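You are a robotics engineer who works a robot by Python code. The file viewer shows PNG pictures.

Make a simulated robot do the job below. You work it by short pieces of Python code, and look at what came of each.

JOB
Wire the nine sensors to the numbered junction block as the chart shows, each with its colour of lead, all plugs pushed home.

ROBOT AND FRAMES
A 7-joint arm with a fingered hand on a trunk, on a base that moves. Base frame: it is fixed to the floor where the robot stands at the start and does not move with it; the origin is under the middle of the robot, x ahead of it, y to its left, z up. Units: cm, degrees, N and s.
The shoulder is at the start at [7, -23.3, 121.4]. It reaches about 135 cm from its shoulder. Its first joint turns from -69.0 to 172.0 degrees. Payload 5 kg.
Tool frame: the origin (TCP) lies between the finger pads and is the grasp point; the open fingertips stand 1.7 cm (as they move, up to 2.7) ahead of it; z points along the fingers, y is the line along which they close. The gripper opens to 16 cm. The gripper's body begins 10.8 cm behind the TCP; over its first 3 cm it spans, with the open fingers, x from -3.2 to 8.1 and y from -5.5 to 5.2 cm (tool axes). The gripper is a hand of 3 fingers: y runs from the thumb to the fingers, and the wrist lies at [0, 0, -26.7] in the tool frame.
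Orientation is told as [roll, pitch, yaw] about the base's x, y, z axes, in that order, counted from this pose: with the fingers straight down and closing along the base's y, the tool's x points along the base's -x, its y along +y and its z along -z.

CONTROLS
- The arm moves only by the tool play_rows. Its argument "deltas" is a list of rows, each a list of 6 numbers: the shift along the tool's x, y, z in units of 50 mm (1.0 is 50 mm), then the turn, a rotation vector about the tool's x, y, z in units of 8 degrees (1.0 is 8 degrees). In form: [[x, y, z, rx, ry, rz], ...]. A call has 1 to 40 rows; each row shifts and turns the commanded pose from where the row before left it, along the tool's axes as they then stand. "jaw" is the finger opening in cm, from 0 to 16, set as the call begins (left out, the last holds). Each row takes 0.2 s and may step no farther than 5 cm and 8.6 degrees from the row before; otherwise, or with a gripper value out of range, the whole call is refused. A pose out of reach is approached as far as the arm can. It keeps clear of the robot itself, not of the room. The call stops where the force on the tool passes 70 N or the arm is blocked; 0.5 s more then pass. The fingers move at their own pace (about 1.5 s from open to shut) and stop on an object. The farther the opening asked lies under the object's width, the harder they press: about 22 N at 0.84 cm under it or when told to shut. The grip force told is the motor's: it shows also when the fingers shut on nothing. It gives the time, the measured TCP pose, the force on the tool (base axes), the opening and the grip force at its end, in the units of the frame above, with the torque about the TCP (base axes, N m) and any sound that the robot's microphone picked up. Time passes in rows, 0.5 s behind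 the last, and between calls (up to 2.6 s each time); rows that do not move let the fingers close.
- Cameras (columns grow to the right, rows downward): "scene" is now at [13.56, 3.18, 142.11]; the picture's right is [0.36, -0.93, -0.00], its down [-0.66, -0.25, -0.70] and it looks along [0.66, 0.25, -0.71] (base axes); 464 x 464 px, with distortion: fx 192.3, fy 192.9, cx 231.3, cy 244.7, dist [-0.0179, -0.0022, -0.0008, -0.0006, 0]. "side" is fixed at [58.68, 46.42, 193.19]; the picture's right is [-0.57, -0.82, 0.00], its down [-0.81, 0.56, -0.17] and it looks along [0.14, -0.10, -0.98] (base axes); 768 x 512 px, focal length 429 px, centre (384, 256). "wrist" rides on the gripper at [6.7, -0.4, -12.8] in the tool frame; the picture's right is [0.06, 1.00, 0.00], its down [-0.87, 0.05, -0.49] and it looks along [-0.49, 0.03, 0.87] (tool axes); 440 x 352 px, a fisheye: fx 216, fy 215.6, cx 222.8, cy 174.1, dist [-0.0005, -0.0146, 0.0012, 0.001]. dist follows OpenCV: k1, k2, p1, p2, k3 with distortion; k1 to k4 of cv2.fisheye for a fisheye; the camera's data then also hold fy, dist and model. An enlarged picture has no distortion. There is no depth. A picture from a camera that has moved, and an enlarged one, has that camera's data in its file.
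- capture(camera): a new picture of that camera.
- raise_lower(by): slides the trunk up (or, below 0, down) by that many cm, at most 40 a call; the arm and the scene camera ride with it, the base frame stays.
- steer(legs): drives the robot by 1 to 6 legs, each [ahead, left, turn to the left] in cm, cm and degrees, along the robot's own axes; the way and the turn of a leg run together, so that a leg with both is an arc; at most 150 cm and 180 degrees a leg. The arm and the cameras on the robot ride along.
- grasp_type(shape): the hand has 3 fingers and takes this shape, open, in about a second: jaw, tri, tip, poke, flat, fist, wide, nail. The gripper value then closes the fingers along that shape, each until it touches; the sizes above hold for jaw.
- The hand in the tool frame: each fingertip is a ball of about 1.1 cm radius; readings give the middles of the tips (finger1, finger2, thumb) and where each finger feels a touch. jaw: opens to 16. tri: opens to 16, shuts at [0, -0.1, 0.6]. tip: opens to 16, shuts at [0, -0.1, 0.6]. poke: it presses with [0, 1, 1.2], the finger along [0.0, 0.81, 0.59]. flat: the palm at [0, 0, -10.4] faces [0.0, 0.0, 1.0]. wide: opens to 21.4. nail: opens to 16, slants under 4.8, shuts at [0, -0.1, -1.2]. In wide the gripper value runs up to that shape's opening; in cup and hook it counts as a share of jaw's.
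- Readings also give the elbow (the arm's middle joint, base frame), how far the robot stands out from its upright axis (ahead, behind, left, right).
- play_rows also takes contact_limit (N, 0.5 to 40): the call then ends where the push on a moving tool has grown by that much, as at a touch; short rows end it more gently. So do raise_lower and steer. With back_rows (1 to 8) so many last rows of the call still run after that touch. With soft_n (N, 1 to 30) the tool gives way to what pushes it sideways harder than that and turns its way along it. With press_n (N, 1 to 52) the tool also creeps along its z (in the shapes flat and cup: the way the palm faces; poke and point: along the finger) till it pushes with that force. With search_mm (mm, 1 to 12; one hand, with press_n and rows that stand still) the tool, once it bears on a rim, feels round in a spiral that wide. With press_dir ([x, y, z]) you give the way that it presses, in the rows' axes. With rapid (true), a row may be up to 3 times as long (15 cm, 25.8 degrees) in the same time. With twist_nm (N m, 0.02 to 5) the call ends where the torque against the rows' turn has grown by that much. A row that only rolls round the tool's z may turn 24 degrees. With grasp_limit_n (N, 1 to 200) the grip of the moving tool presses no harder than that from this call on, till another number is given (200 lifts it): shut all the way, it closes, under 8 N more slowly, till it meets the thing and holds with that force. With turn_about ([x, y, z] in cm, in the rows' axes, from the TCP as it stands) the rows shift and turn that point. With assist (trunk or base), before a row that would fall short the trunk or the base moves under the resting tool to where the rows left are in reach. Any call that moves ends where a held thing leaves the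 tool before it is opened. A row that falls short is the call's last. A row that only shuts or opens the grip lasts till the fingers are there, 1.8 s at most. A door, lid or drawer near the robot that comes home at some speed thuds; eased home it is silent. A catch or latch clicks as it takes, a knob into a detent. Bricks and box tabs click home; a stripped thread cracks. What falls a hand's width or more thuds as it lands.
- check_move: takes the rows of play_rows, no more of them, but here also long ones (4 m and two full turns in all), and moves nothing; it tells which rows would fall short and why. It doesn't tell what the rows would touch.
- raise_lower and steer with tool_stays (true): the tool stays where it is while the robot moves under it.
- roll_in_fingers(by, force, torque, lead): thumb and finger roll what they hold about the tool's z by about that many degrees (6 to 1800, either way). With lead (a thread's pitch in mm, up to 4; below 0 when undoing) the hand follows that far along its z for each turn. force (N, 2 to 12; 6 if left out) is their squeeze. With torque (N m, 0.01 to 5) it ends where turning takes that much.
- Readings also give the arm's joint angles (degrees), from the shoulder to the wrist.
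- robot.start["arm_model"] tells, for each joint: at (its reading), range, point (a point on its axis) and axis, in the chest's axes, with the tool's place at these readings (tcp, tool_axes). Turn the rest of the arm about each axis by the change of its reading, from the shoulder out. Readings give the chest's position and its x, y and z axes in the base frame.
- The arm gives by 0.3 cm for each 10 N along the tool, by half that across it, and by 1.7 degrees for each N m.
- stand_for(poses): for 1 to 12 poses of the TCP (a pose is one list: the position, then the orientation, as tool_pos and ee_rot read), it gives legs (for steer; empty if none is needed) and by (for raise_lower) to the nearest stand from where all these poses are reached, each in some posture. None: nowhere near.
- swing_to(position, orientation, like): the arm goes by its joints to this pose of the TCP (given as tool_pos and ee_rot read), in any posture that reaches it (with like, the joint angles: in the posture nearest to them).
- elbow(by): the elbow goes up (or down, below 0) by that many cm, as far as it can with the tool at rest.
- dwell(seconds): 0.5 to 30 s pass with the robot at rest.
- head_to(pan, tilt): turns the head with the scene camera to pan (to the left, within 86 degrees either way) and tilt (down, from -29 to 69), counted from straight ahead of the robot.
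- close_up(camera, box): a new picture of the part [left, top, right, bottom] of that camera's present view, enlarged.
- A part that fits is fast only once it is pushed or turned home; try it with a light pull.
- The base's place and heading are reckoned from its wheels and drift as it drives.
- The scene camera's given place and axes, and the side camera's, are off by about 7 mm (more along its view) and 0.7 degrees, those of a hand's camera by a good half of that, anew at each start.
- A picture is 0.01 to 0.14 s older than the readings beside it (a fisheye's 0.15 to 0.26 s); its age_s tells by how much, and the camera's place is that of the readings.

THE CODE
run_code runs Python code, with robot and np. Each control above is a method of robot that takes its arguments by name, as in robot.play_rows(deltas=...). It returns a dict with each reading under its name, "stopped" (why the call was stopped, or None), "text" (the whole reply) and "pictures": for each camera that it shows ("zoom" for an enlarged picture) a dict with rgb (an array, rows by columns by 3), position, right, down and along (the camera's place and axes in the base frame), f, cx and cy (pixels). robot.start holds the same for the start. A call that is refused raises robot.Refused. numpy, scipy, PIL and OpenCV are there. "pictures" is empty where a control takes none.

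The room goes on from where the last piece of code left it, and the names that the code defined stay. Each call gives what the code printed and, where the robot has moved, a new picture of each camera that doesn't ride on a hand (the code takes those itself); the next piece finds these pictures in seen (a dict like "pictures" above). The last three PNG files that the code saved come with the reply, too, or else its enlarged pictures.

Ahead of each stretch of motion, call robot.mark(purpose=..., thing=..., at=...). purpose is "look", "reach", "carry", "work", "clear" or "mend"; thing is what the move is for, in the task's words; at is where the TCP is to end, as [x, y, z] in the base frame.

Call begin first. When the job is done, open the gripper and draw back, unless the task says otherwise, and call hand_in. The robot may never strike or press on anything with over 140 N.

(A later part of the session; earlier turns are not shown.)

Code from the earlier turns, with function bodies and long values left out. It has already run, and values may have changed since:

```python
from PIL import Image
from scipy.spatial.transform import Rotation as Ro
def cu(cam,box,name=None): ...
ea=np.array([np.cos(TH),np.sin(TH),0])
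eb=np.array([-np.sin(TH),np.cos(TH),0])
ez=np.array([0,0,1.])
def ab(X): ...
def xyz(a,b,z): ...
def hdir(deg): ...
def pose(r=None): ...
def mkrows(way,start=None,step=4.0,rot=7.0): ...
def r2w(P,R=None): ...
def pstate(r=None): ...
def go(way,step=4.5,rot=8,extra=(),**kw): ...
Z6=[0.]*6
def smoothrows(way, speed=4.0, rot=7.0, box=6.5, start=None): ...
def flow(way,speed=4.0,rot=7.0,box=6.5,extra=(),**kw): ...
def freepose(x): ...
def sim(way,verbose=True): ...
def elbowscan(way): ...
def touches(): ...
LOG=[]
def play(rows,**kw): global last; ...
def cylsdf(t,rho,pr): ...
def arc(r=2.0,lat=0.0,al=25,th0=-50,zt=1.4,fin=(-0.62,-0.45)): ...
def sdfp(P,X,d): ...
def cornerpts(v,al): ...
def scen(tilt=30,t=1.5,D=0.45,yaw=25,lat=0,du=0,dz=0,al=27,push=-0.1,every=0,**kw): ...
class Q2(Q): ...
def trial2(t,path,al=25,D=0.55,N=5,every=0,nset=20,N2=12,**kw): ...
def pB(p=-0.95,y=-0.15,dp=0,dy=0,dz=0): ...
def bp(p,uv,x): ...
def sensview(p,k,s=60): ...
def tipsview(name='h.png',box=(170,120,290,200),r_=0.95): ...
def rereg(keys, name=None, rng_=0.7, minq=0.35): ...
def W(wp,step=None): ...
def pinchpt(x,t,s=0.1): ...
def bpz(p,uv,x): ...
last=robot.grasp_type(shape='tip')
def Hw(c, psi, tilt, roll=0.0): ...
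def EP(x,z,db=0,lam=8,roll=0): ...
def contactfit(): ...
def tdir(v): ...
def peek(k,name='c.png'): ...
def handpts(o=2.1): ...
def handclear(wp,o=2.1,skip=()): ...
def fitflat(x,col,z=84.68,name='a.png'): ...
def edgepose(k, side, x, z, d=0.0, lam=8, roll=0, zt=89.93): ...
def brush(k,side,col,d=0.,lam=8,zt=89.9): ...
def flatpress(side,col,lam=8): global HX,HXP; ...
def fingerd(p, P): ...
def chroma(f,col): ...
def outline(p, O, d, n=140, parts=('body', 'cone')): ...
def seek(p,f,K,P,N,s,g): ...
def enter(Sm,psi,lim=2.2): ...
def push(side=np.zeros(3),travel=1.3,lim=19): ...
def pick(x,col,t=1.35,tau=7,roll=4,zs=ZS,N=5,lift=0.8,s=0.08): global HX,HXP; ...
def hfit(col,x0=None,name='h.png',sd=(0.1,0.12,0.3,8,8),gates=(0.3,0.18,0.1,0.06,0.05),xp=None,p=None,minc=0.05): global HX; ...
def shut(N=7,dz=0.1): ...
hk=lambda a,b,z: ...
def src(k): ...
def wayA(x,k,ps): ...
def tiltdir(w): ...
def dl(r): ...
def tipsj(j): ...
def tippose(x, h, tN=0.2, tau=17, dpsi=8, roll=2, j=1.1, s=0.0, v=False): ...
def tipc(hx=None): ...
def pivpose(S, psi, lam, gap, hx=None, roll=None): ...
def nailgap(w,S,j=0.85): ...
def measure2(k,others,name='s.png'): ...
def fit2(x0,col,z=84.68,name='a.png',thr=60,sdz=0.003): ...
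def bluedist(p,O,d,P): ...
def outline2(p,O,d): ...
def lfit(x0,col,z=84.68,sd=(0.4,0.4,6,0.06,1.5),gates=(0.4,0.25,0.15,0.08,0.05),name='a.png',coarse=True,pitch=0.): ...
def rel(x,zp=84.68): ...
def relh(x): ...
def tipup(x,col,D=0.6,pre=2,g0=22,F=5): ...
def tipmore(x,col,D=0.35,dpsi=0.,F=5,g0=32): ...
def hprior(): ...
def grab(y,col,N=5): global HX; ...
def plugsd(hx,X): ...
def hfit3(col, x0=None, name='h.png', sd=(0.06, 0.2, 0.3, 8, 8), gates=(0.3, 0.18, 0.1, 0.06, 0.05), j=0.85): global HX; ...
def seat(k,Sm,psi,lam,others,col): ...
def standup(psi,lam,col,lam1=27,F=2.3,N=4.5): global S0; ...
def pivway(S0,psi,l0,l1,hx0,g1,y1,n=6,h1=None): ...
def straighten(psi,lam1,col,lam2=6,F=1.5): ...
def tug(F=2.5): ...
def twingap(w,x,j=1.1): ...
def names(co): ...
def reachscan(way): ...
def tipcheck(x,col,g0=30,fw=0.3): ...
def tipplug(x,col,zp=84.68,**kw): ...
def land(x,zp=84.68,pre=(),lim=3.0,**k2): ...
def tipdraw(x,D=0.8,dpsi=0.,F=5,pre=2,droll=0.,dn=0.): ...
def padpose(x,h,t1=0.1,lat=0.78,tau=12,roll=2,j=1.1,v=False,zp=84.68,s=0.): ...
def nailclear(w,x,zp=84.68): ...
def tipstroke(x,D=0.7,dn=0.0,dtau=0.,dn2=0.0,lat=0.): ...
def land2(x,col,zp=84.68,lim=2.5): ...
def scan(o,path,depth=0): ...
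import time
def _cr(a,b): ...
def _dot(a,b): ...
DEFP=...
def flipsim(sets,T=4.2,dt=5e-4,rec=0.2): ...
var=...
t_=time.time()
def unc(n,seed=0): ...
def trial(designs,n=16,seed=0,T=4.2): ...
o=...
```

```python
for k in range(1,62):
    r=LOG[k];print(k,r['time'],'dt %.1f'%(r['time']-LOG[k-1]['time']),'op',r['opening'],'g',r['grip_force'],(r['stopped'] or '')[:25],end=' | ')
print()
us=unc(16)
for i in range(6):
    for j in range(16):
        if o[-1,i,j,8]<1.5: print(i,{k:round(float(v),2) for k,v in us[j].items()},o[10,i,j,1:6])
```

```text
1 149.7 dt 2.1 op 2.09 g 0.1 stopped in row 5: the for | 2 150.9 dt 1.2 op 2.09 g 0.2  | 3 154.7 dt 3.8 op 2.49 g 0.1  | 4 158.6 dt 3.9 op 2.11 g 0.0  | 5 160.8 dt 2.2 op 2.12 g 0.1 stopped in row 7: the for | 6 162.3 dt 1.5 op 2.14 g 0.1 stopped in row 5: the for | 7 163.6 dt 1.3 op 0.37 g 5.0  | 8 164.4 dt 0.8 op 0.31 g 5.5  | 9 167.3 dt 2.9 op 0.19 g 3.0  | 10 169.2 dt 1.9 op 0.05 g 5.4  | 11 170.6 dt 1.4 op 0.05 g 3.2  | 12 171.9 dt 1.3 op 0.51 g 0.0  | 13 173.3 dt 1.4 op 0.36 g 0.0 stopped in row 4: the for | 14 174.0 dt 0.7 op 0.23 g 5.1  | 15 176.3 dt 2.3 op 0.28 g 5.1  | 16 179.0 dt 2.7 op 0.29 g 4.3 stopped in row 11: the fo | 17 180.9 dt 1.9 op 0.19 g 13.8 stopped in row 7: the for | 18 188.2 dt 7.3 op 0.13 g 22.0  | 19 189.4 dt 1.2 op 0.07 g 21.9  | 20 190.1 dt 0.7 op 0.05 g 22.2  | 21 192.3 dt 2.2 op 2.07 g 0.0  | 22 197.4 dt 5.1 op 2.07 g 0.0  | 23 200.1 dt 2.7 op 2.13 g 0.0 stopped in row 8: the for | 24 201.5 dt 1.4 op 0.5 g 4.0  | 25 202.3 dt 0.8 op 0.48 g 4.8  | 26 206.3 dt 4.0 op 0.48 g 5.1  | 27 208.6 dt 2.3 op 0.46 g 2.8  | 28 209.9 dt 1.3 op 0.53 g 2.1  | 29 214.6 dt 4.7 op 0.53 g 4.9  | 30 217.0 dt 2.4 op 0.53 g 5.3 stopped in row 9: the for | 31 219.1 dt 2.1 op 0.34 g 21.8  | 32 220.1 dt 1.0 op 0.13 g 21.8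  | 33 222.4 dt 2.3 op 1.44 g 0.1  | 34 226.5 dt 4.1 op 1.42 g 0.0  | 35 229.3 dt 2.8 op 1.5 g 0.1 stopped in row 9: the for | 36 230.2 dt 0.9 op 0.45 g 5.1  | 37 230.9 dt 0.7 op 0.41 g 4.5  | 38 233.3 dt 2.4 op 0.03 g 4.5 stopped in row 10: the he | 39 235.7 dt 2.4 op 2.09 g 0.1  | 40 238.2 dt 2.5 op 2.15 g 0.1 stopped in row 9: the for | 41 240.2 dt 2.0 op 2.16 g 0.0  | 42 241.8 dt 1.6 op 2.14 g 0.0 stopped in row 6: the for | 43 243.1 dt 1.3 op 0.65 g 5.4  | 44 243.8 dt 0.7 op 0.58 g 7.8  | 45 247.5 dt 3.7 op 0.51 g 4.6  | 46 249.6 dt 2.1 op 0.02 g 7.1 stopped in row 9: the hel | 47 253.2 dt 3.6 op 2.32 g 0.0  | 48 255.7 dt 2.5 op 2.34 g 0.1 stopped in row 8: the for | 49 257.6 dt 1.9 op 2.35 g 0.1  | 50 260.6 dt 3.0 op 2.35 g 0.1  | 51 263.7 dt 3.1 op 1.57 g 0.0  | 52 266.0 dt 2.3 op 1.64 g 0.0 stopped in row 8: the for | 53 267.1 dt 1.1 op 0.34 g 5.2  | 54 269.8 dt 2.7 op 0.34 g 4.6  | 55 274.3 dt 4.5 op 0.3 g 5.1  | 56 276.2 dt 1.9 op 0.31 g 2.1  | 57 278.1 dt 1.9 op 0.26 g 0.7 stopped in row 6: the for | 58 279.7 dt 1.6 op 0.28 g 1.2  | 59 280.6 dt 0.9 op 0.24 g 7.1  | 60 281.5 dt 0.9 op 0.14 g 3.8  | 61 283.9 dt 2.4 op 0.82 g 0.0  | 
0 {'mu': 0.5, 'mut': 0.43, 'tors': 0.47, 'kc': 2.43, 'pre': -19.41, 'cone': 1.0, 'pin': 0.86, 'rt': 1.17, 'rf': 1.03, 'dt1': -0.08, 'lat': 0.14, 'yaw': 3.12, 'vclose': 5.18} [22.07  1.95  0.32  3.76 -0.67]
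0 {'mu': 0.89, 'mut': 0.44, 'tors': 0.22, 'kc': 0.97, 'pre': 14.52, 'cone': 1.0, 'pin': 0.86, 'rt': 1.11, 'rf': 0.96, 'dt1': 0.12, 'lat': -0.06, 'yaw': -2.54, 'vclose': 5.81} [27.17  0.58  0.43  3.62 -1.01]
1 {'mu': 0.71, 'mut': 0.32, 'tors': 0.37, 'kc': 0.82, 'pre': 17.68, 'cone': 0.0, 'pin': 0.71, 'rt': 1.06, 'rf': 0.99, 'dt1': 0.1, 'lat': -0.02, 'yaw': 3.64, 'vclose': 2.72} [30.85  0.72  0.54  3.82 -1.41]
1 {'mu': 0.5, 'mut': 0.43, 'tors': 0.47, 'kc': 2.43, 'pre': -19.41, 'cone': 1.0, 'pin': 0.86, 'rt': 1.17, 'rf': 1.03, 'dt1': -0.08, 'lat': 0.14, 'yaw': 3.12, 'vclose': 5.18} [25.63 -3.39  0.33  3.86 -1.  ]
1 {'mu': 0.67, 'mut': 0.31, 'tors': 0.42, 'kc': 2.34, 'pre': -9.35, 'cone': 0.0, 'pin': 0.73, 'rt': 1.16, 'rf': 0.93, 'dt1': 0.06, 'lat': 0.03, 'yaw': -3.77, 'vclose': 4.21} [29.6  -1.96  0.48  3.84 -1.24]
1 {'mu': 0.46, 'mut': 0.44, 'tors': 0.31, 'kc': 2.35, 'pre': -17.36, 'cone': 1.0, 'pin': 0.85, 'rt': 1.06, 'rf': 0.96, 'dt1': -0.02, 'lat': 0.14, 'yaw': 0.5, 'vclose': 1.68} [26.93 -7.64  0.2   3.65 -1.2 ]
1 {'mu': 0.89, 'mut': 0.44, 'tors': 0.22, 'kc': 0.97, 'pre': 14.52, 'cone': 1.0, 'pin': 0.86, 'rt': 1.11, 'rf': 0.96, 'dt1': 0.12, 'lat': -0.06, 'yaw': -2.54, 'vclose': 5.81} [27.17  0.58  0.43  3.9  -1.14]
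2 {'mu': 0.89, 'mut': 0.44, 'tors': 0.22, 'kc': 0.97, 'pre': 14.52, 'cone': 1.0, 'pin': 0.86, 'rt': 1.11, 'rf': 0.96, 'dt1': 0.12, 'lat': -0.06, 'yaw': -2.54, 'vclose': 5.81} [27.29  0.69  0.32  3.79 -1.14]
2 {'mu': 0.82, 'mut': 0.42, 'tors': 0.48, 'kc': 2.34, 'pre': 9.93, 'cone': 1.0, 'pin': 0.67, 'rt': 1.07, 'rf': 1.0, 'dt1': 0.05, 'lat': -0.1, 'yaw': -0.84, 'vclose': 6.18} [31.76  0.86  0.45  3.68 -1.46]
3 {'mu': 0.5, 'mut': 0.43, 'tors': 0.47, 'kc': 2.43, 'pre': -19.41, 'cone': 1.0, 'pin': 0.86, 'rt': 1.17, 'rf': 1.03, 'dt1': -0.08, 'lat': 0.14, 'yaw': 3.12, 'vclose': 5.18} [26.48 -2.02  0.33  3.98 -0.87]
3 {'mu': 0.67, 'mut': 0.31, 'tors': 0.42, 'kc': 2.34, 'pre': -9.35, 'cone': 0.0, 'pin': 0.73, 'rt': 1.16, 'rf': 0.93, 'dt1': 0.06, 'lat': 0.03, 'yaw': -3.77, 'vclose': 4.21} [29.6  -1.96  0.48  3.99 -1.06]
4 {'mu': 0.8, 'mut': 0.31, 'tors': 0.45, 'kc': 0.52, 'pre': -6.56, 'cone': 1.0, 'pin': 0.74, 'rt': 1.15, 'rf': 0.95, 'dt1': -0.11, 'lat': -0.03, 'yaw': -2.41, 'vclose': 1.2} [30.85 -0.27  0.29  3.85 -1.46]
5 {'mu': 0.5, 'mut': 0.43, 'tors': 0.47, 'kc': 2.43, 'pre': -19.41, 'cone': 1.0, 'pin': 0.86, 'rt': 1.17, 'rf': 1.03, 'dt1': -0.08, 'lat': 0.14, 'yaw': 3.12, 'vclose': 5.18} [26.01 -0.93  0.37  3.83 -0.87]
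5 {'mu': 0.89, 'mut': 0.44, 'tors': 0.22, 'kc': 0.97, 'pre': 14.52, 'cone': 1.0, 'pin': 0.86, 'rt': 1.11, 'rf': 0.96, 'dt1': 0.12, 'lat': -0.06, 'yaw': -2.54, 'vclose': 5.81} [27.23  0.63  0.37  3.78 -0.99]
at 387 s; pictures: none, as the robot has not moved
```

```python
import inspect
code_=src.__globals__.get('_last_flip',None)
def flipsim(sets,T=3.5,dt=6e-4,rec=0.1,trace=False):
    B=len(sets);p={k:np.array([s.get(k,v) for s in sets],float) for k,v in DEFP.items()};Z=np.array([0,0,1.]);m=4e-4;I=m*1.6
    c=np.tile([-1.5,0,0.73],(B,1));d=np.tile([1.,0,0],(B,1));u=np.tile([0,0,1.],(B,1));v=np.zeros((B,3));w=np.zeros((B,3))
    Rb=Ro.from_euler('z',p['yaw'][:,None],degrees=True).as_matrix()@Ro.from_euler('x',p['tau'][:,None],degrees=True).as_matrix()
    def handR(rho):
        a=np.radians(rho);c_,s_=np.cos(a),np.sin(a);o=0*a;return Rb@np.stack([np.c_[o,-c_,s_],np.c_[o-1,o,o],np.c_[o,-s_,-c_]],1)
    own=np.array([0,1,2,1,2,0]);off=np.array([[0,0,0],[0,0,0],[0,0,0],[0,.7,-.57],[0,.7,-.57],[0,-.12,1.2]]);S=6
    rad=np.stack([p['rt'],p['rf'],p['rf'],p['rf'],p['rf'],0.08+0*p['rt']],1)
    ci=np.array([0,1,2,3,4,5, 1,2,3,4,0, 0,5]);pc=np.array([0]*6+[1]*5+[2]*2);C=len(ci)+3;nail=ci==5
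    mu=np.c_[np.where(nail,0.15,p['mu'][:,None]),np.tile(p['mut'][:,None],3)];kk=np.c_[np.where(nail,150,p['kp'][:,None]),200+np.zeros((B,3))];tor=np.c_[np.where(nail,0.01,p['tors'][:,None]+0.01),0.03+np.zeros((B,3))]
    G=np.stack([own[ci]==i for i in range(3)]).astype(float);rc=rad[:,ci]
    br=np.zeros((B,C,3));bt=np.zeros((B,C));q=np.tile(p['jaw'][:,None]/2,3);T0_=np.array([[0,-1.18,.53],[1.5,1.06,.59],[-1.5,1.06,.59]]);sg=np.array([[0,-1,0],[0,1,0],[0,1,0.]])
    tips=lambda q:T0_+sg*q[...,None]
    ref=tips(q)[:,0].copy();A0=np.c_[-p['t1'],-p['lat'],0.73+np.sqrt((0.73+np.sqrt(p['rt']**2-np.minimum(p['t1'],0)**2))**2-p['lat']**2)];dz=np.zeros(B);Fh=np.zeros((B,3));Xo=None;out=[];Ftab=np.zeros(B);Fg=np.zeros((B,3));t0,t1_=0.3,1.3;t2=1.5;defl=np.zeros((B,3))
    d0=np.c_[np.cos(np.radians(p['pre'])),np.sin(np.radians(p['pre'])),0*dz];V=np.zeros((B,S,3))
    for it in range(int(T/dt)):
        t=it*dt;s1=min(max((t-t0)/(t1_-t0),0),1);tl=t-t2-p['lag'];s3=np.clip(tl/p['tf'],0,1);s2=np.clip((tl-p['tf'])/p['trise'],0,1)
        Nn=p['N'] if t<t2 else p['N2'];on=(t<t2)|((p['N2']>0)&(s2<1));dz+=on*dt*(0.2 if t>t0 else 1.2)*(Fh[:,2]+Ftab-Nn)
        R=handR(p['rho']+p['rho1']*s1+p['rho2']*s3+p['rho3']*s2)
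        if t>t2: q=np.maximum(q-dt*p['vclose'][:,None]/2*np.clip(p['lim'][:,None]-Fg*[1,2,2],-0.3,1),-0.5)
        defl+=dt/0.03*((Fh+Ftab[:,None]*Z)/np.array([66,66,33.])-defl)
        A=A0+defl+np.c_[p['draw']*s1+p['fwd']*s3,0*dz,dz+p['up']*s3+p['rise']*s2+np.clip((tl-p['tf']-p['trise'])*2,0,1.2)]
        X=A[:,None]+(tips(q)[:,own]+off-ref[:,None])@R.transpose(0,2,1);V=V if Xo is None else (X-Xo)/dt;Xo=X
        Ftab=(np.maximum(-X[:,1:3,2]-(R[:,2]@np.array([0,-0.22,1.25]))[:,None],0)*100).sum(1)
        O=c+1.5*d;Y=X-O[:,None];tt=-_dot(Y,d[:,None]);Yr=Y+tt[...,None]*d[:,None];rr=np.sqrt(_dot(Yr,Yr))+1e-9;er=Yr/rr[...,None]
        T3,R3,E3=tt[:,ci],rr[:,ci],er[:,ci];sc=np.clip(((T3-3)-0.45*(R3-0.7))/1.2025,0,1)
        tn=np.where(pc==0,np.clip(T3,0,3),np.where(pc==1,3+sc,np.clip(T3,-p['pin'][:,None],0)));rn=np.where(pc==0,np.minimum(R3,0.73),np.where(pc==1,0.7-0.45*sc,0));dist=np.hypot(T3-tn,R3-rn)+1e-9
        n=-((R3-rn)[...,None]*E3-(T3-tn)[...,None]*d[:,None])/dist[...,None];pen=rc-dist+0.25*(pc==2)-9*(pc==1)*((1-p['cone'][:,None])+(sc<=0))
        Pc=X[:,ci]+n*(rc-pen/2)[...,None]
        dn=-Z+d[:,2:3]*d;dn/=np.sqrt(_dot(dn,dn))[:,None]+1e-9;Pt=np.stack([O+0.73*dn,O-3*d+0.73*dn,O+p['pin'][:,None]*d-0.25*Z],1)
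        Pc=np.concatenate([Pc,Pt],1);n=np.concatenate([n,np.tile(Z,(B,3,1))],1);pen=np.concatenate([pen,-Pt[...,2]],1);r=Pc-c[:,None]
        vr=v[:,None]+_cr(w[:,None],r);vr[:,:-3]-=V[:,ci];fn=np.maximum(kk*pen-0.08*_dot(vr,n),0)*(pen>0)
        br+=vr*dt*kk[...,None];br-=_dot(br,n)[...,None]*n;bt+=_dot(w[:,None],n)*dt*kk*0.3
        k_=1/np.maximum(1,np.hypot(np.sqrt(_dot(br,br))/(mu*fn+1e-9),bt/(tor*fn+1e-9)));br*=k_[...,None];bt*=k_
        F=fn[...,None]*n-br;M=(_cr(r,F)-bt[...,None]*n).sum(1);Fs=G@F[:,:-3];Fh=-Fs.sum(1);Fg=np.abs(_dot(Fs,R[:,None,:,1]))
        fc=-0.03*Z-0.01*p['kc'][:,None]*(O-4*d-[-4,0,0.73]);Ft=F.sum(1)-0.1*Z+fc
        M+=_cr(-2.5*d,fc)+p['kc'][:,None]*(_cr(d,d0)+0.5*d*(u[:,1]*d[:,0]-u[:,0]*d[:,1])[:,None])
        v+=dt*(Ft-0.01*v)/m;w+=dt*(M-0.015*w)/I;c+=dt*v;d+=dt*_cr(w,d);u+=dt*_cr(w,u);d/=np.sqrt(_dot(d,d))[:,None];u-=_dot(u,d)[:,None]*d;u/=np.sqrt(_dot(u,u))[:,None]
        if it%int(round(rec/dt))==0 or it==int(T/dt)-1:
            e2=np.cross(d,[0,1.,0]);e2/=np.linalg.norm(e2,axis=1)[:,None]
            out.append(np.c_[t+0*dz,np.degrees(np.arctan2(-d[:,2],d[:,0])),np.degrees(np.arcsin(d[:,1])),tt[:,0],tt[:,1:3].mean(1),_dot(Y[:,1:3].mean(1),e2),Fh[:,2],Ftab,Fg[:,0],q[:,0]+q[:,1:].mean(1),Pt[:,2,2],O[:,0],X[:,0,2]])
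    return np.array(out)
DEFP.update(lag=0.1,tf=0.3,rho1=0.,rho3=0.,up=0.,trise=0.8,vclose=3.)
def unc(n,seed=0):
    g=np.random.default_rng(seed);U=g.uniform
    return [dict(mu=U(.45,.9),mut=U(.25,.5),tors=U(.1,.5),kc=U(.4,2.5),pre=U(-20,20),cone=g.integers(2),pin=U(.6,.9),rt=U(1.05,1.17),rf=U(.93,1.03),dt1=U(-.12,.12),lat=U(-.15,.15),yaw=U(-4,4),vclose=U(2,4),lag=U(0,0.2)) for _ in range(n)]
DS=[];RS=[]
def randrun(n,seed,rg):
    g=np.random.default_rng(100+seed);sets=[]
    for u in unc(n,seed):
        d={k:g.uniform(*v) for k,v in rg.items()};s=dict(u,**d);s['t1n']=d['t1'];s['t1']+=u['dt1'];s['rho']=np.degrees(np.arcsin((1.12-d['clr'])/(2.24+d['jaw'])));sets.append(s)
    t_=time.time();o=flipsim(sets);print(time.time()-t_);DS.extend(sets);RS.extend(list(o.transpose(1,0,2)))
RG=dict(t1=(-0.05,0.2),draw=(0.85,1.3),jaw=(1.85,2.3),clr=(0.05,0.3),fwd=(0.1,0.7),rho2=(0,8),up=(-0.1,0.25),rise=(0.3,1.3),lim=(3,6),N=(4,7),tf=(0.2,0.45))
randrun(260,1,RG)
E=np.array([r[-1] for r in RS]);ok=E[:,8]>1.5;print(ok.mean())
for k in list(RG)+['t1n','mu','mut','tors','kc','cone','pin','rt','rf','vclose','lag']:
    x=np.array([s[k] for s in DS]);i=np.argsort(x);print('%-7s'%k,[('%.2f: %.2f tf %.2f th %.2f'%(x[j].mean(),ok[j].mean(),np.median(E[j][ok[j],4]),np.median(E[j][ok[j],3]))) for j in np.array_split(i,3)])
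```

```text
34.46188950538635
0.9615384615384616
t1      ['-0.03: 0.98 tf 2.14 th 0.86', '0.08: 0.99 tf 2.25 th 0.97', '0.20: 0.92 tf 2.37 th 1.08']
draw    ['0.92: 0.95 tf 2.38 th 1.22', '1.05: 0.94 tf 2.25 th 0.94', '1.22: 0.99 tf 2.06 th 0.80']
jaw     ['1.93: 0.99 tf 2.14 th 0.88', '2.08: 0.97 tf 2.28 th 0.99', '2.23: 0.93 tf 2.33 th 1.03']
clr     ['0.09: 0.95 tf 2.17 th 0.91', '0.17: 0.97 tf 2.26 th 1.03', '0.25: 0.97 tf 2.32 th 0.95']
fwd     ['0.23: 0.97 tf 2.34 th 1.04', '0.44: 0.95 tf 2.15 th 0.93', '0.62: 0.97 tf 2.25 th 0.89']
rho2    ['1.22: 0.95 tf 2.36 th 1.11', '3.73: 0.98 tf 2.28 th 1.02', '6.39: 0.95 tf 2.13 th 0.87']
up      ['-0.04: 0.95 tf 2.19 th 0.94', '0.08: 0.95 tf 2.25 th 0.96', '0.20: 0.98 tf 2.26 th 0.98']
rise    ['0.48: 0.99 tf 2.21 th 0.89', '0.83: 0.95 tf 2.27 th 0.99', '1.14: 0.94 tf 2.26 th 1.01']
lim     ['3.51: 0.97 tf 2.28 th 0.89', '4.47: 0.94 tf 2.26 th 1.01', '5.48: 0.98 tf 2.17 th 1.03']
N       ['4.47: 0.93 tf 2.25 th 0.96', '5.54: 0.98 tf 2.25 th 0.93', '6.57: 0.98 tf 2.24 th 0.96']
tf      ['0.24: 0.99 tf 2.25 th 0.98', '0.32: 0.95 tf 2.22 th 0.94', '0.41: 0.94 tf 2.28 th 0.99']
t1n     ['-0.00: 0.99 tf 2.16 th 0.91', '0.08: 0.94 tf 2.20 th 0.91', '0.16: 0.95 tf 2.35 th 1.04']
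mu      ['0.52: 0.93 tf 2.14 th 0.97', '0.67: 0.98 tf 2.25 th 0.92', '0.82: 0.98 tf 2.35 th 0.94']
mut     ['0.29: 0.95 tf 2.34 th 1.01', '0.37: 0.98 tf 2.25 th 0.96', '0.46: 0.95 tf 2.16 th 0.91']
tors    ['0.17: 0.95 tf 2.15 th 0.97', '0.31: 0.97 tf 2.28 th 0.96', '0.44: 0.97 tf 2.33 th 0.94']
kc      ['0.80: 0.98 tf 2.14 th 0.94', '1.48: 0.99 tf 2.27 th 1.02', '2.15: 0.92 tf 2.39 th 0.94']
cone    ['0.00: 0.97 tf 2.25 th 1.01', '0.41: 0.93 tf 2.25 th 0.94', '1.00: 0.99 tf 2.25 th 0.94']
pin     ['0.64: 0.95 tf 2.19 th 0.90', '0.74: 0.99 tf 2.21 th 0.90', '0.84: 0.94 tf 2.42 th 1.08']
rt      ['1.07: 0.92 tf 2.15 th 0.90', '1.11: 0.98 tf 2.24 th 0.95', '1.15: 0.99 tf 2.30 th 1.07']
rf      ['0.95: 0.95 tf 2.24 th 0.97', '0.98: 0.97 tf 2.28 th 0.96', '1.01: 0.97 tf 2.25 th 0.90']
vclose  ['2.34: 0.98 tf 2.24 th 0.97', '3.03: 0.99 tf 2.25 th 0.98', '3.64: 0.92 tf 2.25 th 0.93']
lag     ['0.03: 0.99 tf 2.25 th 0.96', '0.10: 0.99 tf 2.27 th 1.02', '0.17: 0.91 tf 2.24 th 0.92']
at 387 s; pictures: none, as the robot has not moved
```

```python
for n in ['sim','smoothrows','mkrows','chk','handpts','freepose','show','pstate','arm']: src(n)
RT=1.1
def flipR(psi,rho=12.5,tau=0.):
    f=hdir(psi);l=hdir(psi+90);B=np.stack([f,l,ez],1);a=np.radians(rho)
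    return B@Ro.from_euler('x',tau,degrees=True).as_matrix()@np.array([[0,-np.cos(a),np.sin(a)],[-1,0,0],[0,-np.sin(a),-np.cos(a)]])
def flippose(x,h,t1=0.0,rho=12.5,tau=0.,j=2.0,zp=84.68,lat=0.):
    # thumb centre over the plug's front rim, h over touching; the two fingers straddle the cord behind the plug
    R=flipR(x[2],rho,tau);return xyz(x[0],x[1],zp+0.73+RT+h)-t1*hdir(x[2])+lat*hdir(x[2]-90)-R@tipsj(j)[2],R
xg=lfit([102.4,-4.8,94],'y',z=84.8)
for tau in (0,-5,-8):
    w_=flippose(xg,0,tau=tau,zp=84.8);print(tau,handclear(w_,2.0),[ab(w_[0]+w_[1]@q) for q in tipsj(2.0)])
```

```text
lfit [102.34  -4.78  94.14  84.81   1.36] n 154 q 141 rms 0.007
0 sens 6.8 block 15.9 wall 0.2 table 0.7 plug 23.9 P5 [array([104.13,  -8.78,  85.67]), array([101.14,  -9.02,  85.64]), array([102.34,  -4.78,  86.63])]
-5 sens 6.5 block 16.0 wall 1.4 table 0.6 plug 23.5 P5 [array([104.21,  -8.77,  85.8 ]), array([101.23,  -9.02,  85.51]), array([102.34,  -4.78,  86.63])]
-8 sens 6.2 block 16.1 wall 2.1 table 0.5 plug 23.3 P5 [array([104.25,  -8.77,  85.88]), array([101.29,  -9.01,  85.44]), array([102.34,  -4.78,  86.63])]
at 387 s; pictures: a.png
```

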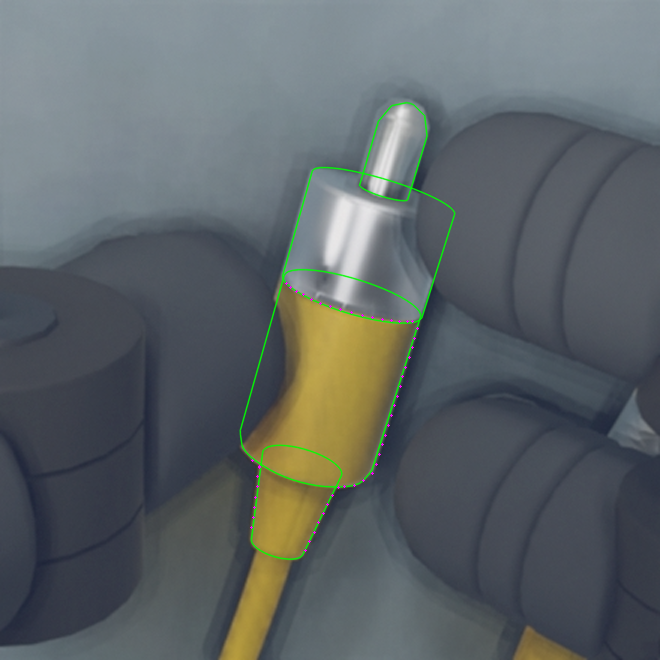

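```python
P,R=r2w(*pose());way=[(P+2.2*ez,R)]
for ps,h,rho,tau,da in ((250,3.0,0,0,-1.0),(320,3.0,0,0,-1.5),(390,3.0,6,-4,-1.5),(440,2.4,11,-7,-0.8)):
    Rr=flipR(ps,rho,tau);c=xyz(102.3+da,-6.9,84.8+1.4+h);way.append((c-Rr@np.array([0,0,0.55]),Rr))
way.append(flippose(xg,0.9,rho=11,tau=-5,zp=84.8))
print(sim(way))
for w_ in way: print(handclear(w_,2.0))
rows=smoothrows([W(w_,1.2) for w_ in way],speed=2,rot=15,box=3.5);print(len(rows),np.abs(np.array(rows)).max(0));print(robot.check_move(deltas=rows)['text'])
```

```text
[102.  -6.  88.] [ 65.  83. -97.  79. -51.  11.  98.] m 33 chart 23.7 wall 4.5
    [101.  -7.  90.] [  70.   82. -100.   81.  -61.    1.   48.] m 23 chart 23.9 wall 3.9
    [101.  -7.  90.] [  73.   82. -103.   82.  -60.    1.  -22.] m 23 chart 24.0 wall 4.1
    [101.  -7.  90.] [  75.   86. -107.   88.  -52.   -5.  -90.] m 25 chart 21.4 wall 5.0
    [101.  -7.  89.] [  74.   88. -109.   85.  -43.    6. -144.] m 28 chart 21.2 wall 6.7
    [102.  -7.  88.] [  74.   84. -110.   79.  -46.   13. -159.] m 13 chart 22.8 wall 4.7
(13.022463524476365, 21.246022447995884, 3.906385037260506, 0.0029116042581559727)
sens 2.5 block 11.7 wall 1.9 table 2.9 plug 24.2 P5
sens 5.6 block 15.2 wall 5.3 table 4.2 plug 23.3 P5
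sens 2.4 block 11.5 wall 4.4 table 4.2 plug 21.0 P5
sens 1.6 block 10.7 wall 4.5 table 3.9 plug 24.6 P5
sens 4.2 block 14.4 wall 3.6 table 3.1 plug 23.7 P5
sens 6.6 block 16.0 wall 1.4 table 1.6 plug 23.5 P5
24 [0.06 0.05 0.15 0.32 0.24 1.87]
every row is in reach
fingertips at the last pose, as now bent (base frame): [[98.2, 35.2, 86.8], [95.6, 33.8, 86.4], [95.3, 37.4, 87.4]]
at 387 s; pictures: scene, side
```

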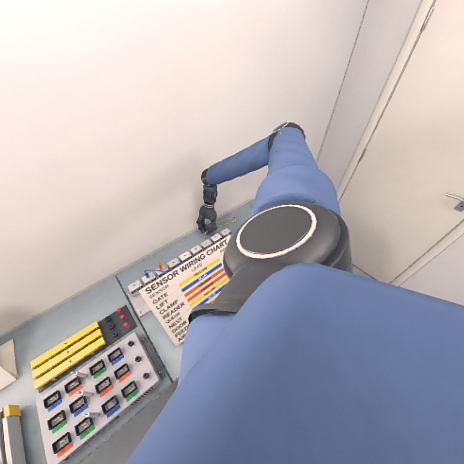

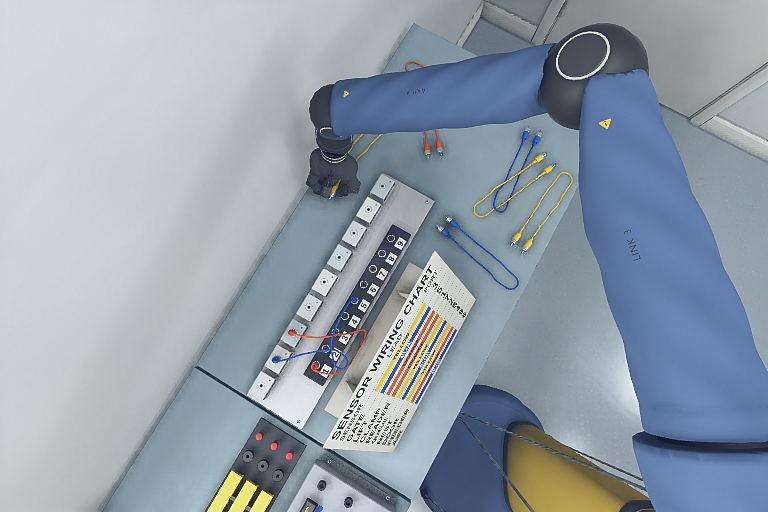

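```python
P,R=r2w(*pose());way=[(P+2.4*ez,R)]
for ps,h,rho,tau,da in ((250,3.0,0,0,-0.3),(320,3.0,0,0,-0.3),(390,3.0,6,-4,-0.4),(440,2.4,11,-7,-0.5)):
    Rr=flipR(ps,rho,tau);c=xyz(102.3+da,-6.9,84.8+1.4+h);way.append((c-Rr@np.array([0,0,0.55]),Rr))
way.append(flippose(xg,0.9,rho=11,tau=-5,zp=84.8))
for w_ in way: print(handclear(w_,2.0))
robot.mark(purpose='mend',thing='yellow lead for GATE',at=[float(v) for v in W(way[-1])[0]])
r=flow([W(way[0],0.8)]+[W(w_,1.2) for w_ in way[1:]],speed=2,rot=15,box=3.0,rapid=True,jaw=2.0)
xg=lfit(xg,'y',z=84.8)
def frel(x,j=2.0):
    P,R=r2w(*pose());O,d=freepose(x);l=hdir(x[2]-90);u=np.cross(l,-d);o=[]
    for q in tipsj(j): X=P+R@q-O;o.append([X@d,X@l,X@u])
    o=np.array(o);print('   t/lat/up  thumb',o[2],'f1',o[0],'f2',o[1],' yaw err %.1f'%((np.degrees(np.arctan2(-R[:,1]@eb,-R[:,1]@ea))-x[2]+180)%360-180));return o
frel(xg)
Image.fromarray(robot.capture(camera='wrist')['pictures']['wrist']['rgb']).resize((880,704)).save('w.png')
```

```text
sens 2.6 block 11.8 wall 1.9 table 3.1 plug 24.3 P5
sens 6.2 block 15.9 wall 4.6 table 4.2 plug 23.8 P5
sens 3.5 block 12.6 wall 3.2 table 4.2 plug 21.7 P5
sens 2.6 block 11.6 wall 3.4 table 3.9 plug 25.1 P5
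sens 4.5 block 14.7 wall 3.3 table 3.1 plug 23.9 P5
sens 6.6 block 16.0 wall 1.4 table 1.6 plug 23.5 P5
rows 24
t 391.9 stopped: None
  tool_pos [96.28, 35.75, 87.6] | ee_rot [-11.3, 5.2, -151.0] | ft_force [-0.1, -0.4, -0.1] | torque [-0.01, 0.02, 0.02] | opening 1.98 | grip_force 0.1 | fingertips [[1.56, 2.15, 0.61], [-1.49, 2.14, 0.68], [-0.06, -2.13, 0.52]] | joint angles [75.8, 84.0, -112.0, 78.9, -45.0, 13.4, -158.9] | elbow [67.45, 7.51, 148.06]
  * joints allow a turn about the tool's z of [330.0, -10.0]
   pinch ab [101.87  -6.93  87.04] psi -19.8 tilt 0.1 roll -15.2 elbow ab [ 65. -21. 148.] chart 23.3 wall 4.8
lfit [102.36  -5.01  92.42  84.77   2.46] n 195 q 178 rms 0.009
   t/lat/up  thumb [-0.28  0.06  2.72] f1 [3.84 1.76 2.16] f2 [ 3.96 -1.22  1.87]  yaw err 2.7
at 392 s; pictures: scene, side, a.png, w.png
```

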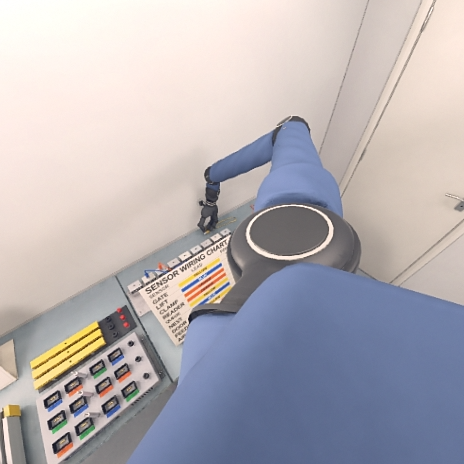

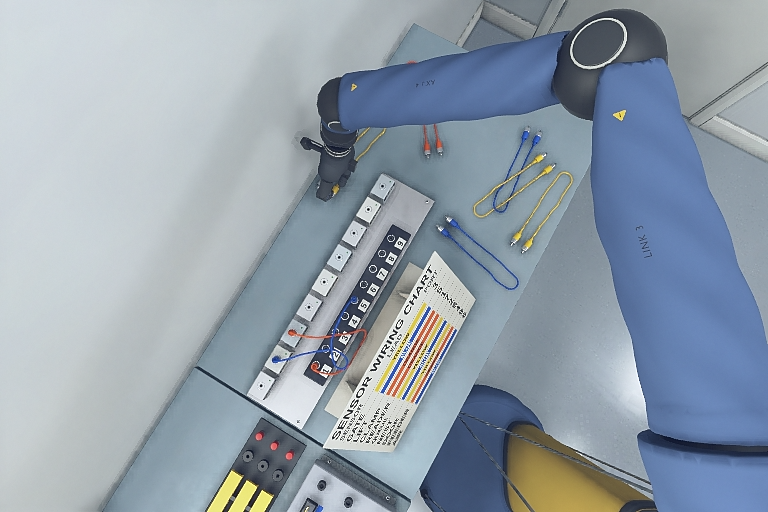

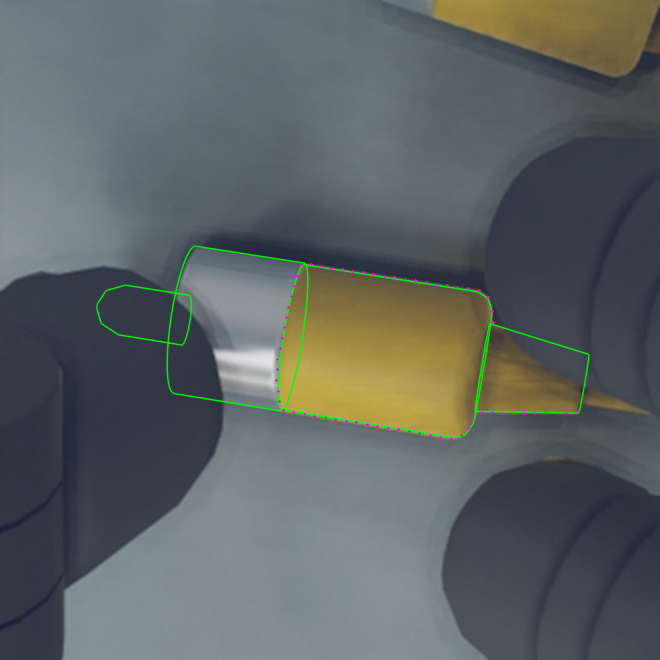

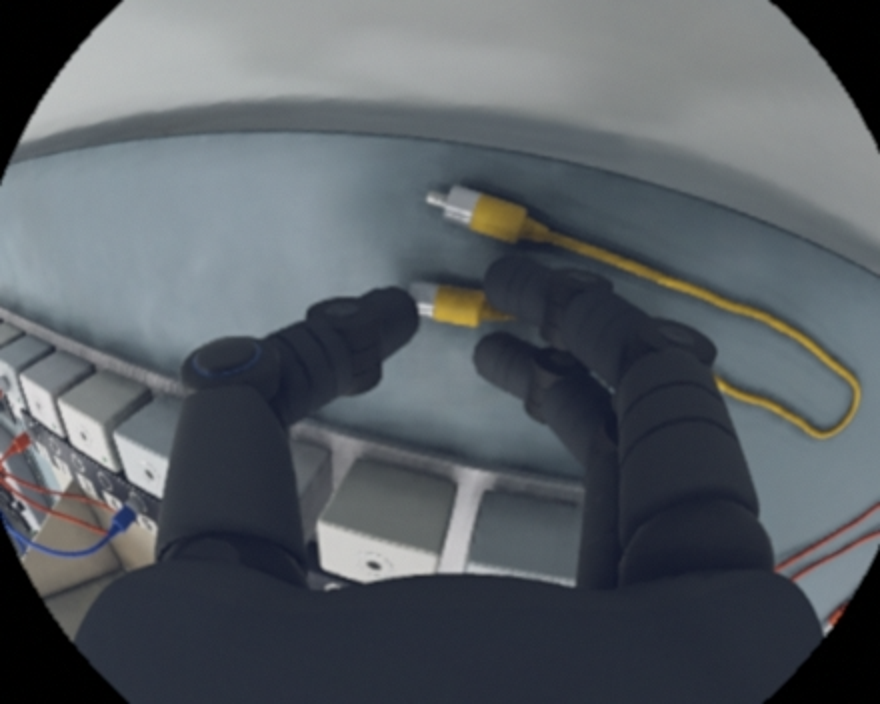

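```python
xg=lfit(xg,'y',z=84.8,sd=(0.3,0.3,5,0.06,0.3),coarse=False,name=None);frel(xg)
robot.mark(purpose='reach',thing='yellow lead for GATE',at=[float(v) for v in W(flippose(xg,0,rho=11,tau=-5,zp=xg[3]))[0]])
kw=dict(rho=11,tau=-5,zp=xg[3],t1=0.02)
go([W(flippose(xg,0.25,**kw),0.35),W(flippose(xg,-0.4,**kw),0.16)],rot=3,contact_limit=2.0);touches()
yg=lfit(xg,'y',z=xg[3],sd=(0.3,0.3,5,0.06,1.0),coarse=False);frel(yg);print(last['touch'],last['fingertips'])
```

```text
lfit [102.34  -5.04  93.24  84.76   0.24] n 193 q 169 rms 0.011
   t/lat/up  thumb [-0.2   0.08  2.75] f1 [3.91 1.72 2.03] f2 [ 3.99 -1.26  1.73]  yaw err 1.9
t 393.9 stopped: stopped in row 7: the force on the tool changed by as much as was asked; the commanded pose now lies on the row's line, as far along as the tool got
  tool_pos [96.25, 35.6, 86.62] | ee_rot [-10.9, 4.8, -151.6] | ft_force [-0.5, 1.8, 1.0] | torque [0.07, 0.03, 0.03] | opening 1.94 | grip_force 0.2 | fingertips [[1.56, 2.15, 0.61], [-1.49, 2.14, 0.68], [-0.06, -2.13, 0.52]] | joint angles [74.8, 83.4, -112.1, 78.2, -44.4, 13.4, -158.1] | elbow [67.32, 8.07, 148.25]
  * touch [None, None, [-0.08, -2.1, 1.62]]
  * joints allow a turn about the tool's z of [330.0, -10.0]
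  * stopped in row 7 the force on the tool changed by as much as was asked; the commanded pose now lies on the row's line, as far along as the tool got
   pinch ab [101.78  -7.05  86.06] psi -20.5 tilt -0.1 roll -14.6 elbow ab [ 65. -20. 148.] chart 22.8 wall 4.9
   touch [None, None, array([102.35,  -4.84,  85.42])] tips [array([104.23,  -9.09,  85.75]), array([101.21,  -9.26,  85.43]), array([102.29,  -5.02,  86.51])]
lfit [102.32  -4.94  91.88  84.74   1.61] n 200 q 185 rms 0.007
   t/lat/up  thumb [-0.02  0.02  1.77] f1 [4.09 1.71 1.16] f2 [ 4.21 -1.28  0.89]  yaw err 2.6
[None, None, [-0.08, -2.1, 1.62]] [[1.56, 2.15, 0.61], [-1.49, 2.14, 0.68], [-0.06, -2.13, 0.52]]
at 394 s; pictures: scene, side, a.png
```

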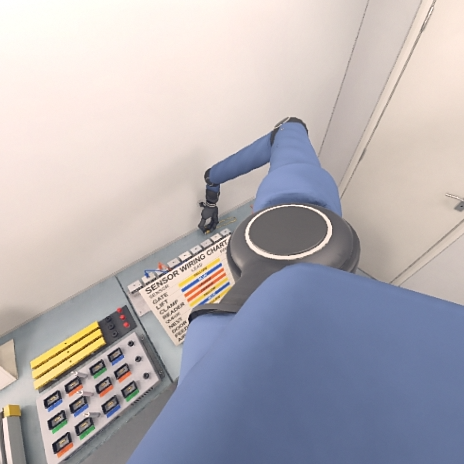

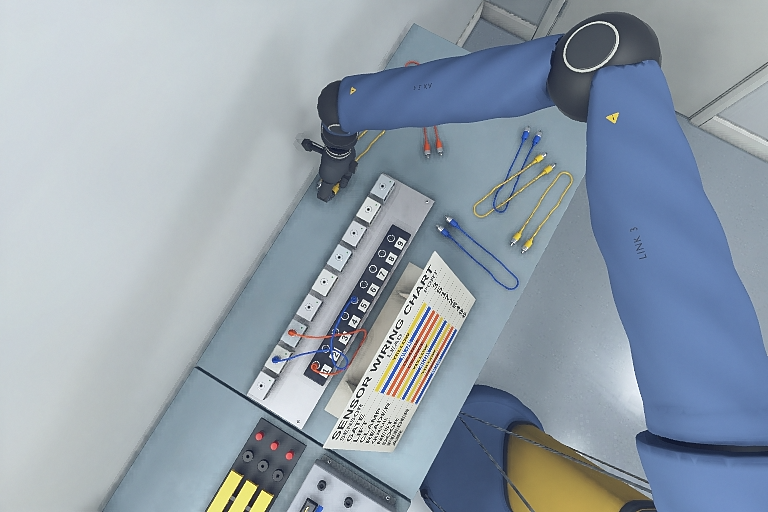

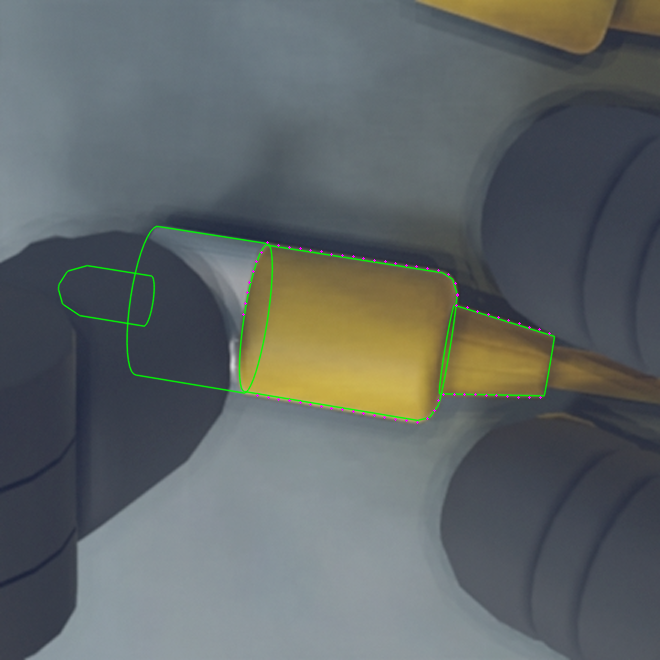

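```python
def thumbway(x,fwd,up=0.,drho=0.,j=2.0,start=None):
    P,R=start or r2w(*pose());c=P+R@tipsj(j)[2];Q=Ro.from_rotvec(np.radians(drho)*hdir(x[2]-90)).as_matrix()
    return c+fwd*hdir(x[2])+up*ez+Q@(P-c),Q@R
def flipdraw(x,D=0.95,drho=1.,F=5,pre=2):
    n=max(2,int(round(D/0.16)));rows=[Z6]*pre+mkrows([W(thumbway(x,D,0,drho),D/n*1.03)],rot=3)
    r=play(rows,press_n=F,press_dir=tdir(-ez));f=np.array(r['ft_force']);print('draw',r['stopped'],'F fwd %.1f lat %.1f up %.1f'%(f@hdir(x[2]),f@hdir(x[2]-90),f[2]),pstate());touches()
def tipped(x,th,zt):
    # plug pose after tipping by th about its front rim
    a=np.radians(th);F=xyz(x[0],x[1],zt)+0.73*np.sin(a)*hdir(x[2])+0.73*np.cos(a)*ez;return np.r_[ab(F)[:2],x[2],F[2],-th]
w_=thumbway(yg,0,0,3);print([ab(w_[0]+w_[1]@q) for q in tipsj(2.0)])
print(freepose([0,0,90,0,10]),hdir(90))
```

```text
[array([104.16,  -8.96,  85.58]), array([101.18,  -9.16,  85.3 ]), array([102.35,  -4.97,  86.51])]
(array([0., 0., 0.]), array([ 0.42, -0.89, -0.17])) [-0.42  0.91  0.  ]
at 394 s; pictures: none, as the robot has not moved
```

```python
flipdraw(yg,0.95,1.0,5)
x_=tipped(yg,26,yg[3]-0.73);zg=lfit(x_,'y',z=x_[3],pitch=x_[4],sd=(0.3,0.3,6,0.1,10),coarse=False);frel(zg);print(last['touch'],last['fingertips'])
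```

```text
draw None F fwd 0.6 lat -0.1 up 2.4 pinch ab [101.61  -6.13  85.86] psi -20.8 tilt -0.1 roll -15.4
   touch [None, array([100.48,  -7.81,  84.01]), array([102.17,  -4.42,  85.39])] tips [array([104.06,  -8.18,  85.53]), array([101.  ,  -8.23,  85.21]), array([102.12,  -3.88,  86.41])]
lfit [102.23  -4.65  93.69  84.63 -23.89] n 181 q 167 rms 0.008
   t/lat/up  thumb [ 0.14 -0.    1.8 ] f1 [ 3.63  1.54 -0.58] f2 [ 3.51 -1.45 -0.84]  yaw err 0.6
[None, [-2.11, 1.83, 1.9], [-0.12, -1.64, 1.38]] [[1.56, 2.15, 0.61], [-1.51, 2.04, 0.68], [-0.05, -2.37, 0.49]]
at 396 s; pictures: scene, side, a.png
```

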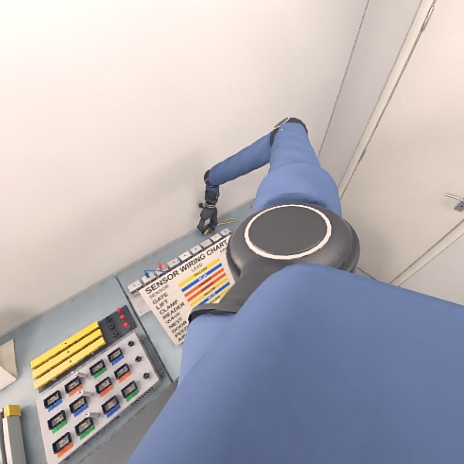

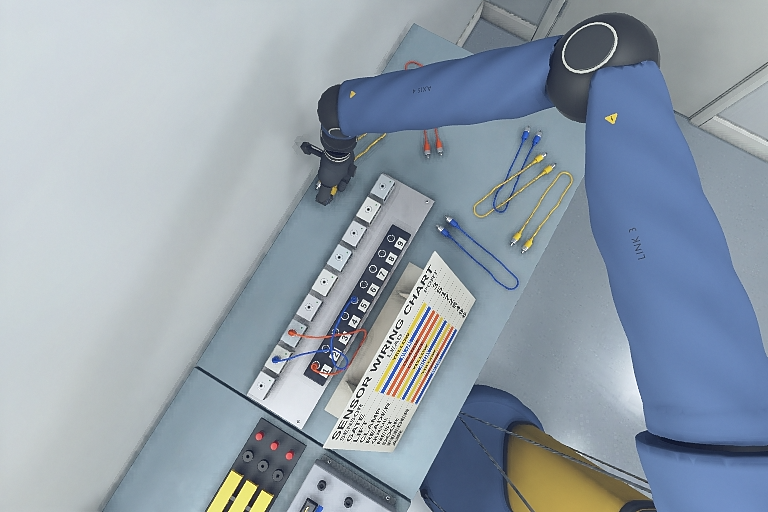

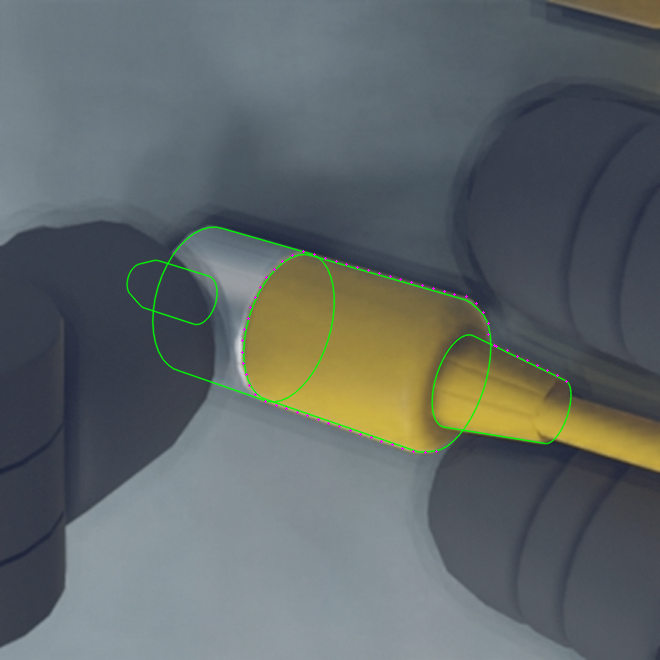

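```python
def flipclose(x,fwd=0.45,rise=1.2,N=4.5):
    way=[W(thumbway(x,0.58*fwd,0.0),1),W(thumbway(x,fwd,0.08),1),W(thumbway(x,fwd,0.08+rise),0.26)]
    r=play(mkrows(way),jaw=0,grasp_limit_n=N);print('shut',r['stopped'],ab(np.array(r['ft_force'])),r['opening'],r['grip_force'],r['fingertips'],r.get('touch'));touches();return r
flipclose(zg)
cu('wrist',[178,118,268,208],'h.png')
```

```text
shut None [ 0.37 -0.39 -0.3 ] 0.54 4.4 [[1.55, 0.73, 0.61], [-1.49, 0.84, 0.65], [-0.01, -1.65, 0.41]] [[0.69, 0.47, 0.3], [-0.72, 0.52, 0.52], [0.02, -0.86, 0.95]]
   touch [array([103.08,  -6.31,  87.44]), array([101.7 ,  -6.39,  87.09]), array([102.37,  -4.91,  87.02])] tips [array([103.98,  -6.45,  87.17]), array([100.97,  -6.72,  86.84]), array([102.24,  -4.25,  87.7 ])]
at 400 s; pictures: scene, side, h.png
```

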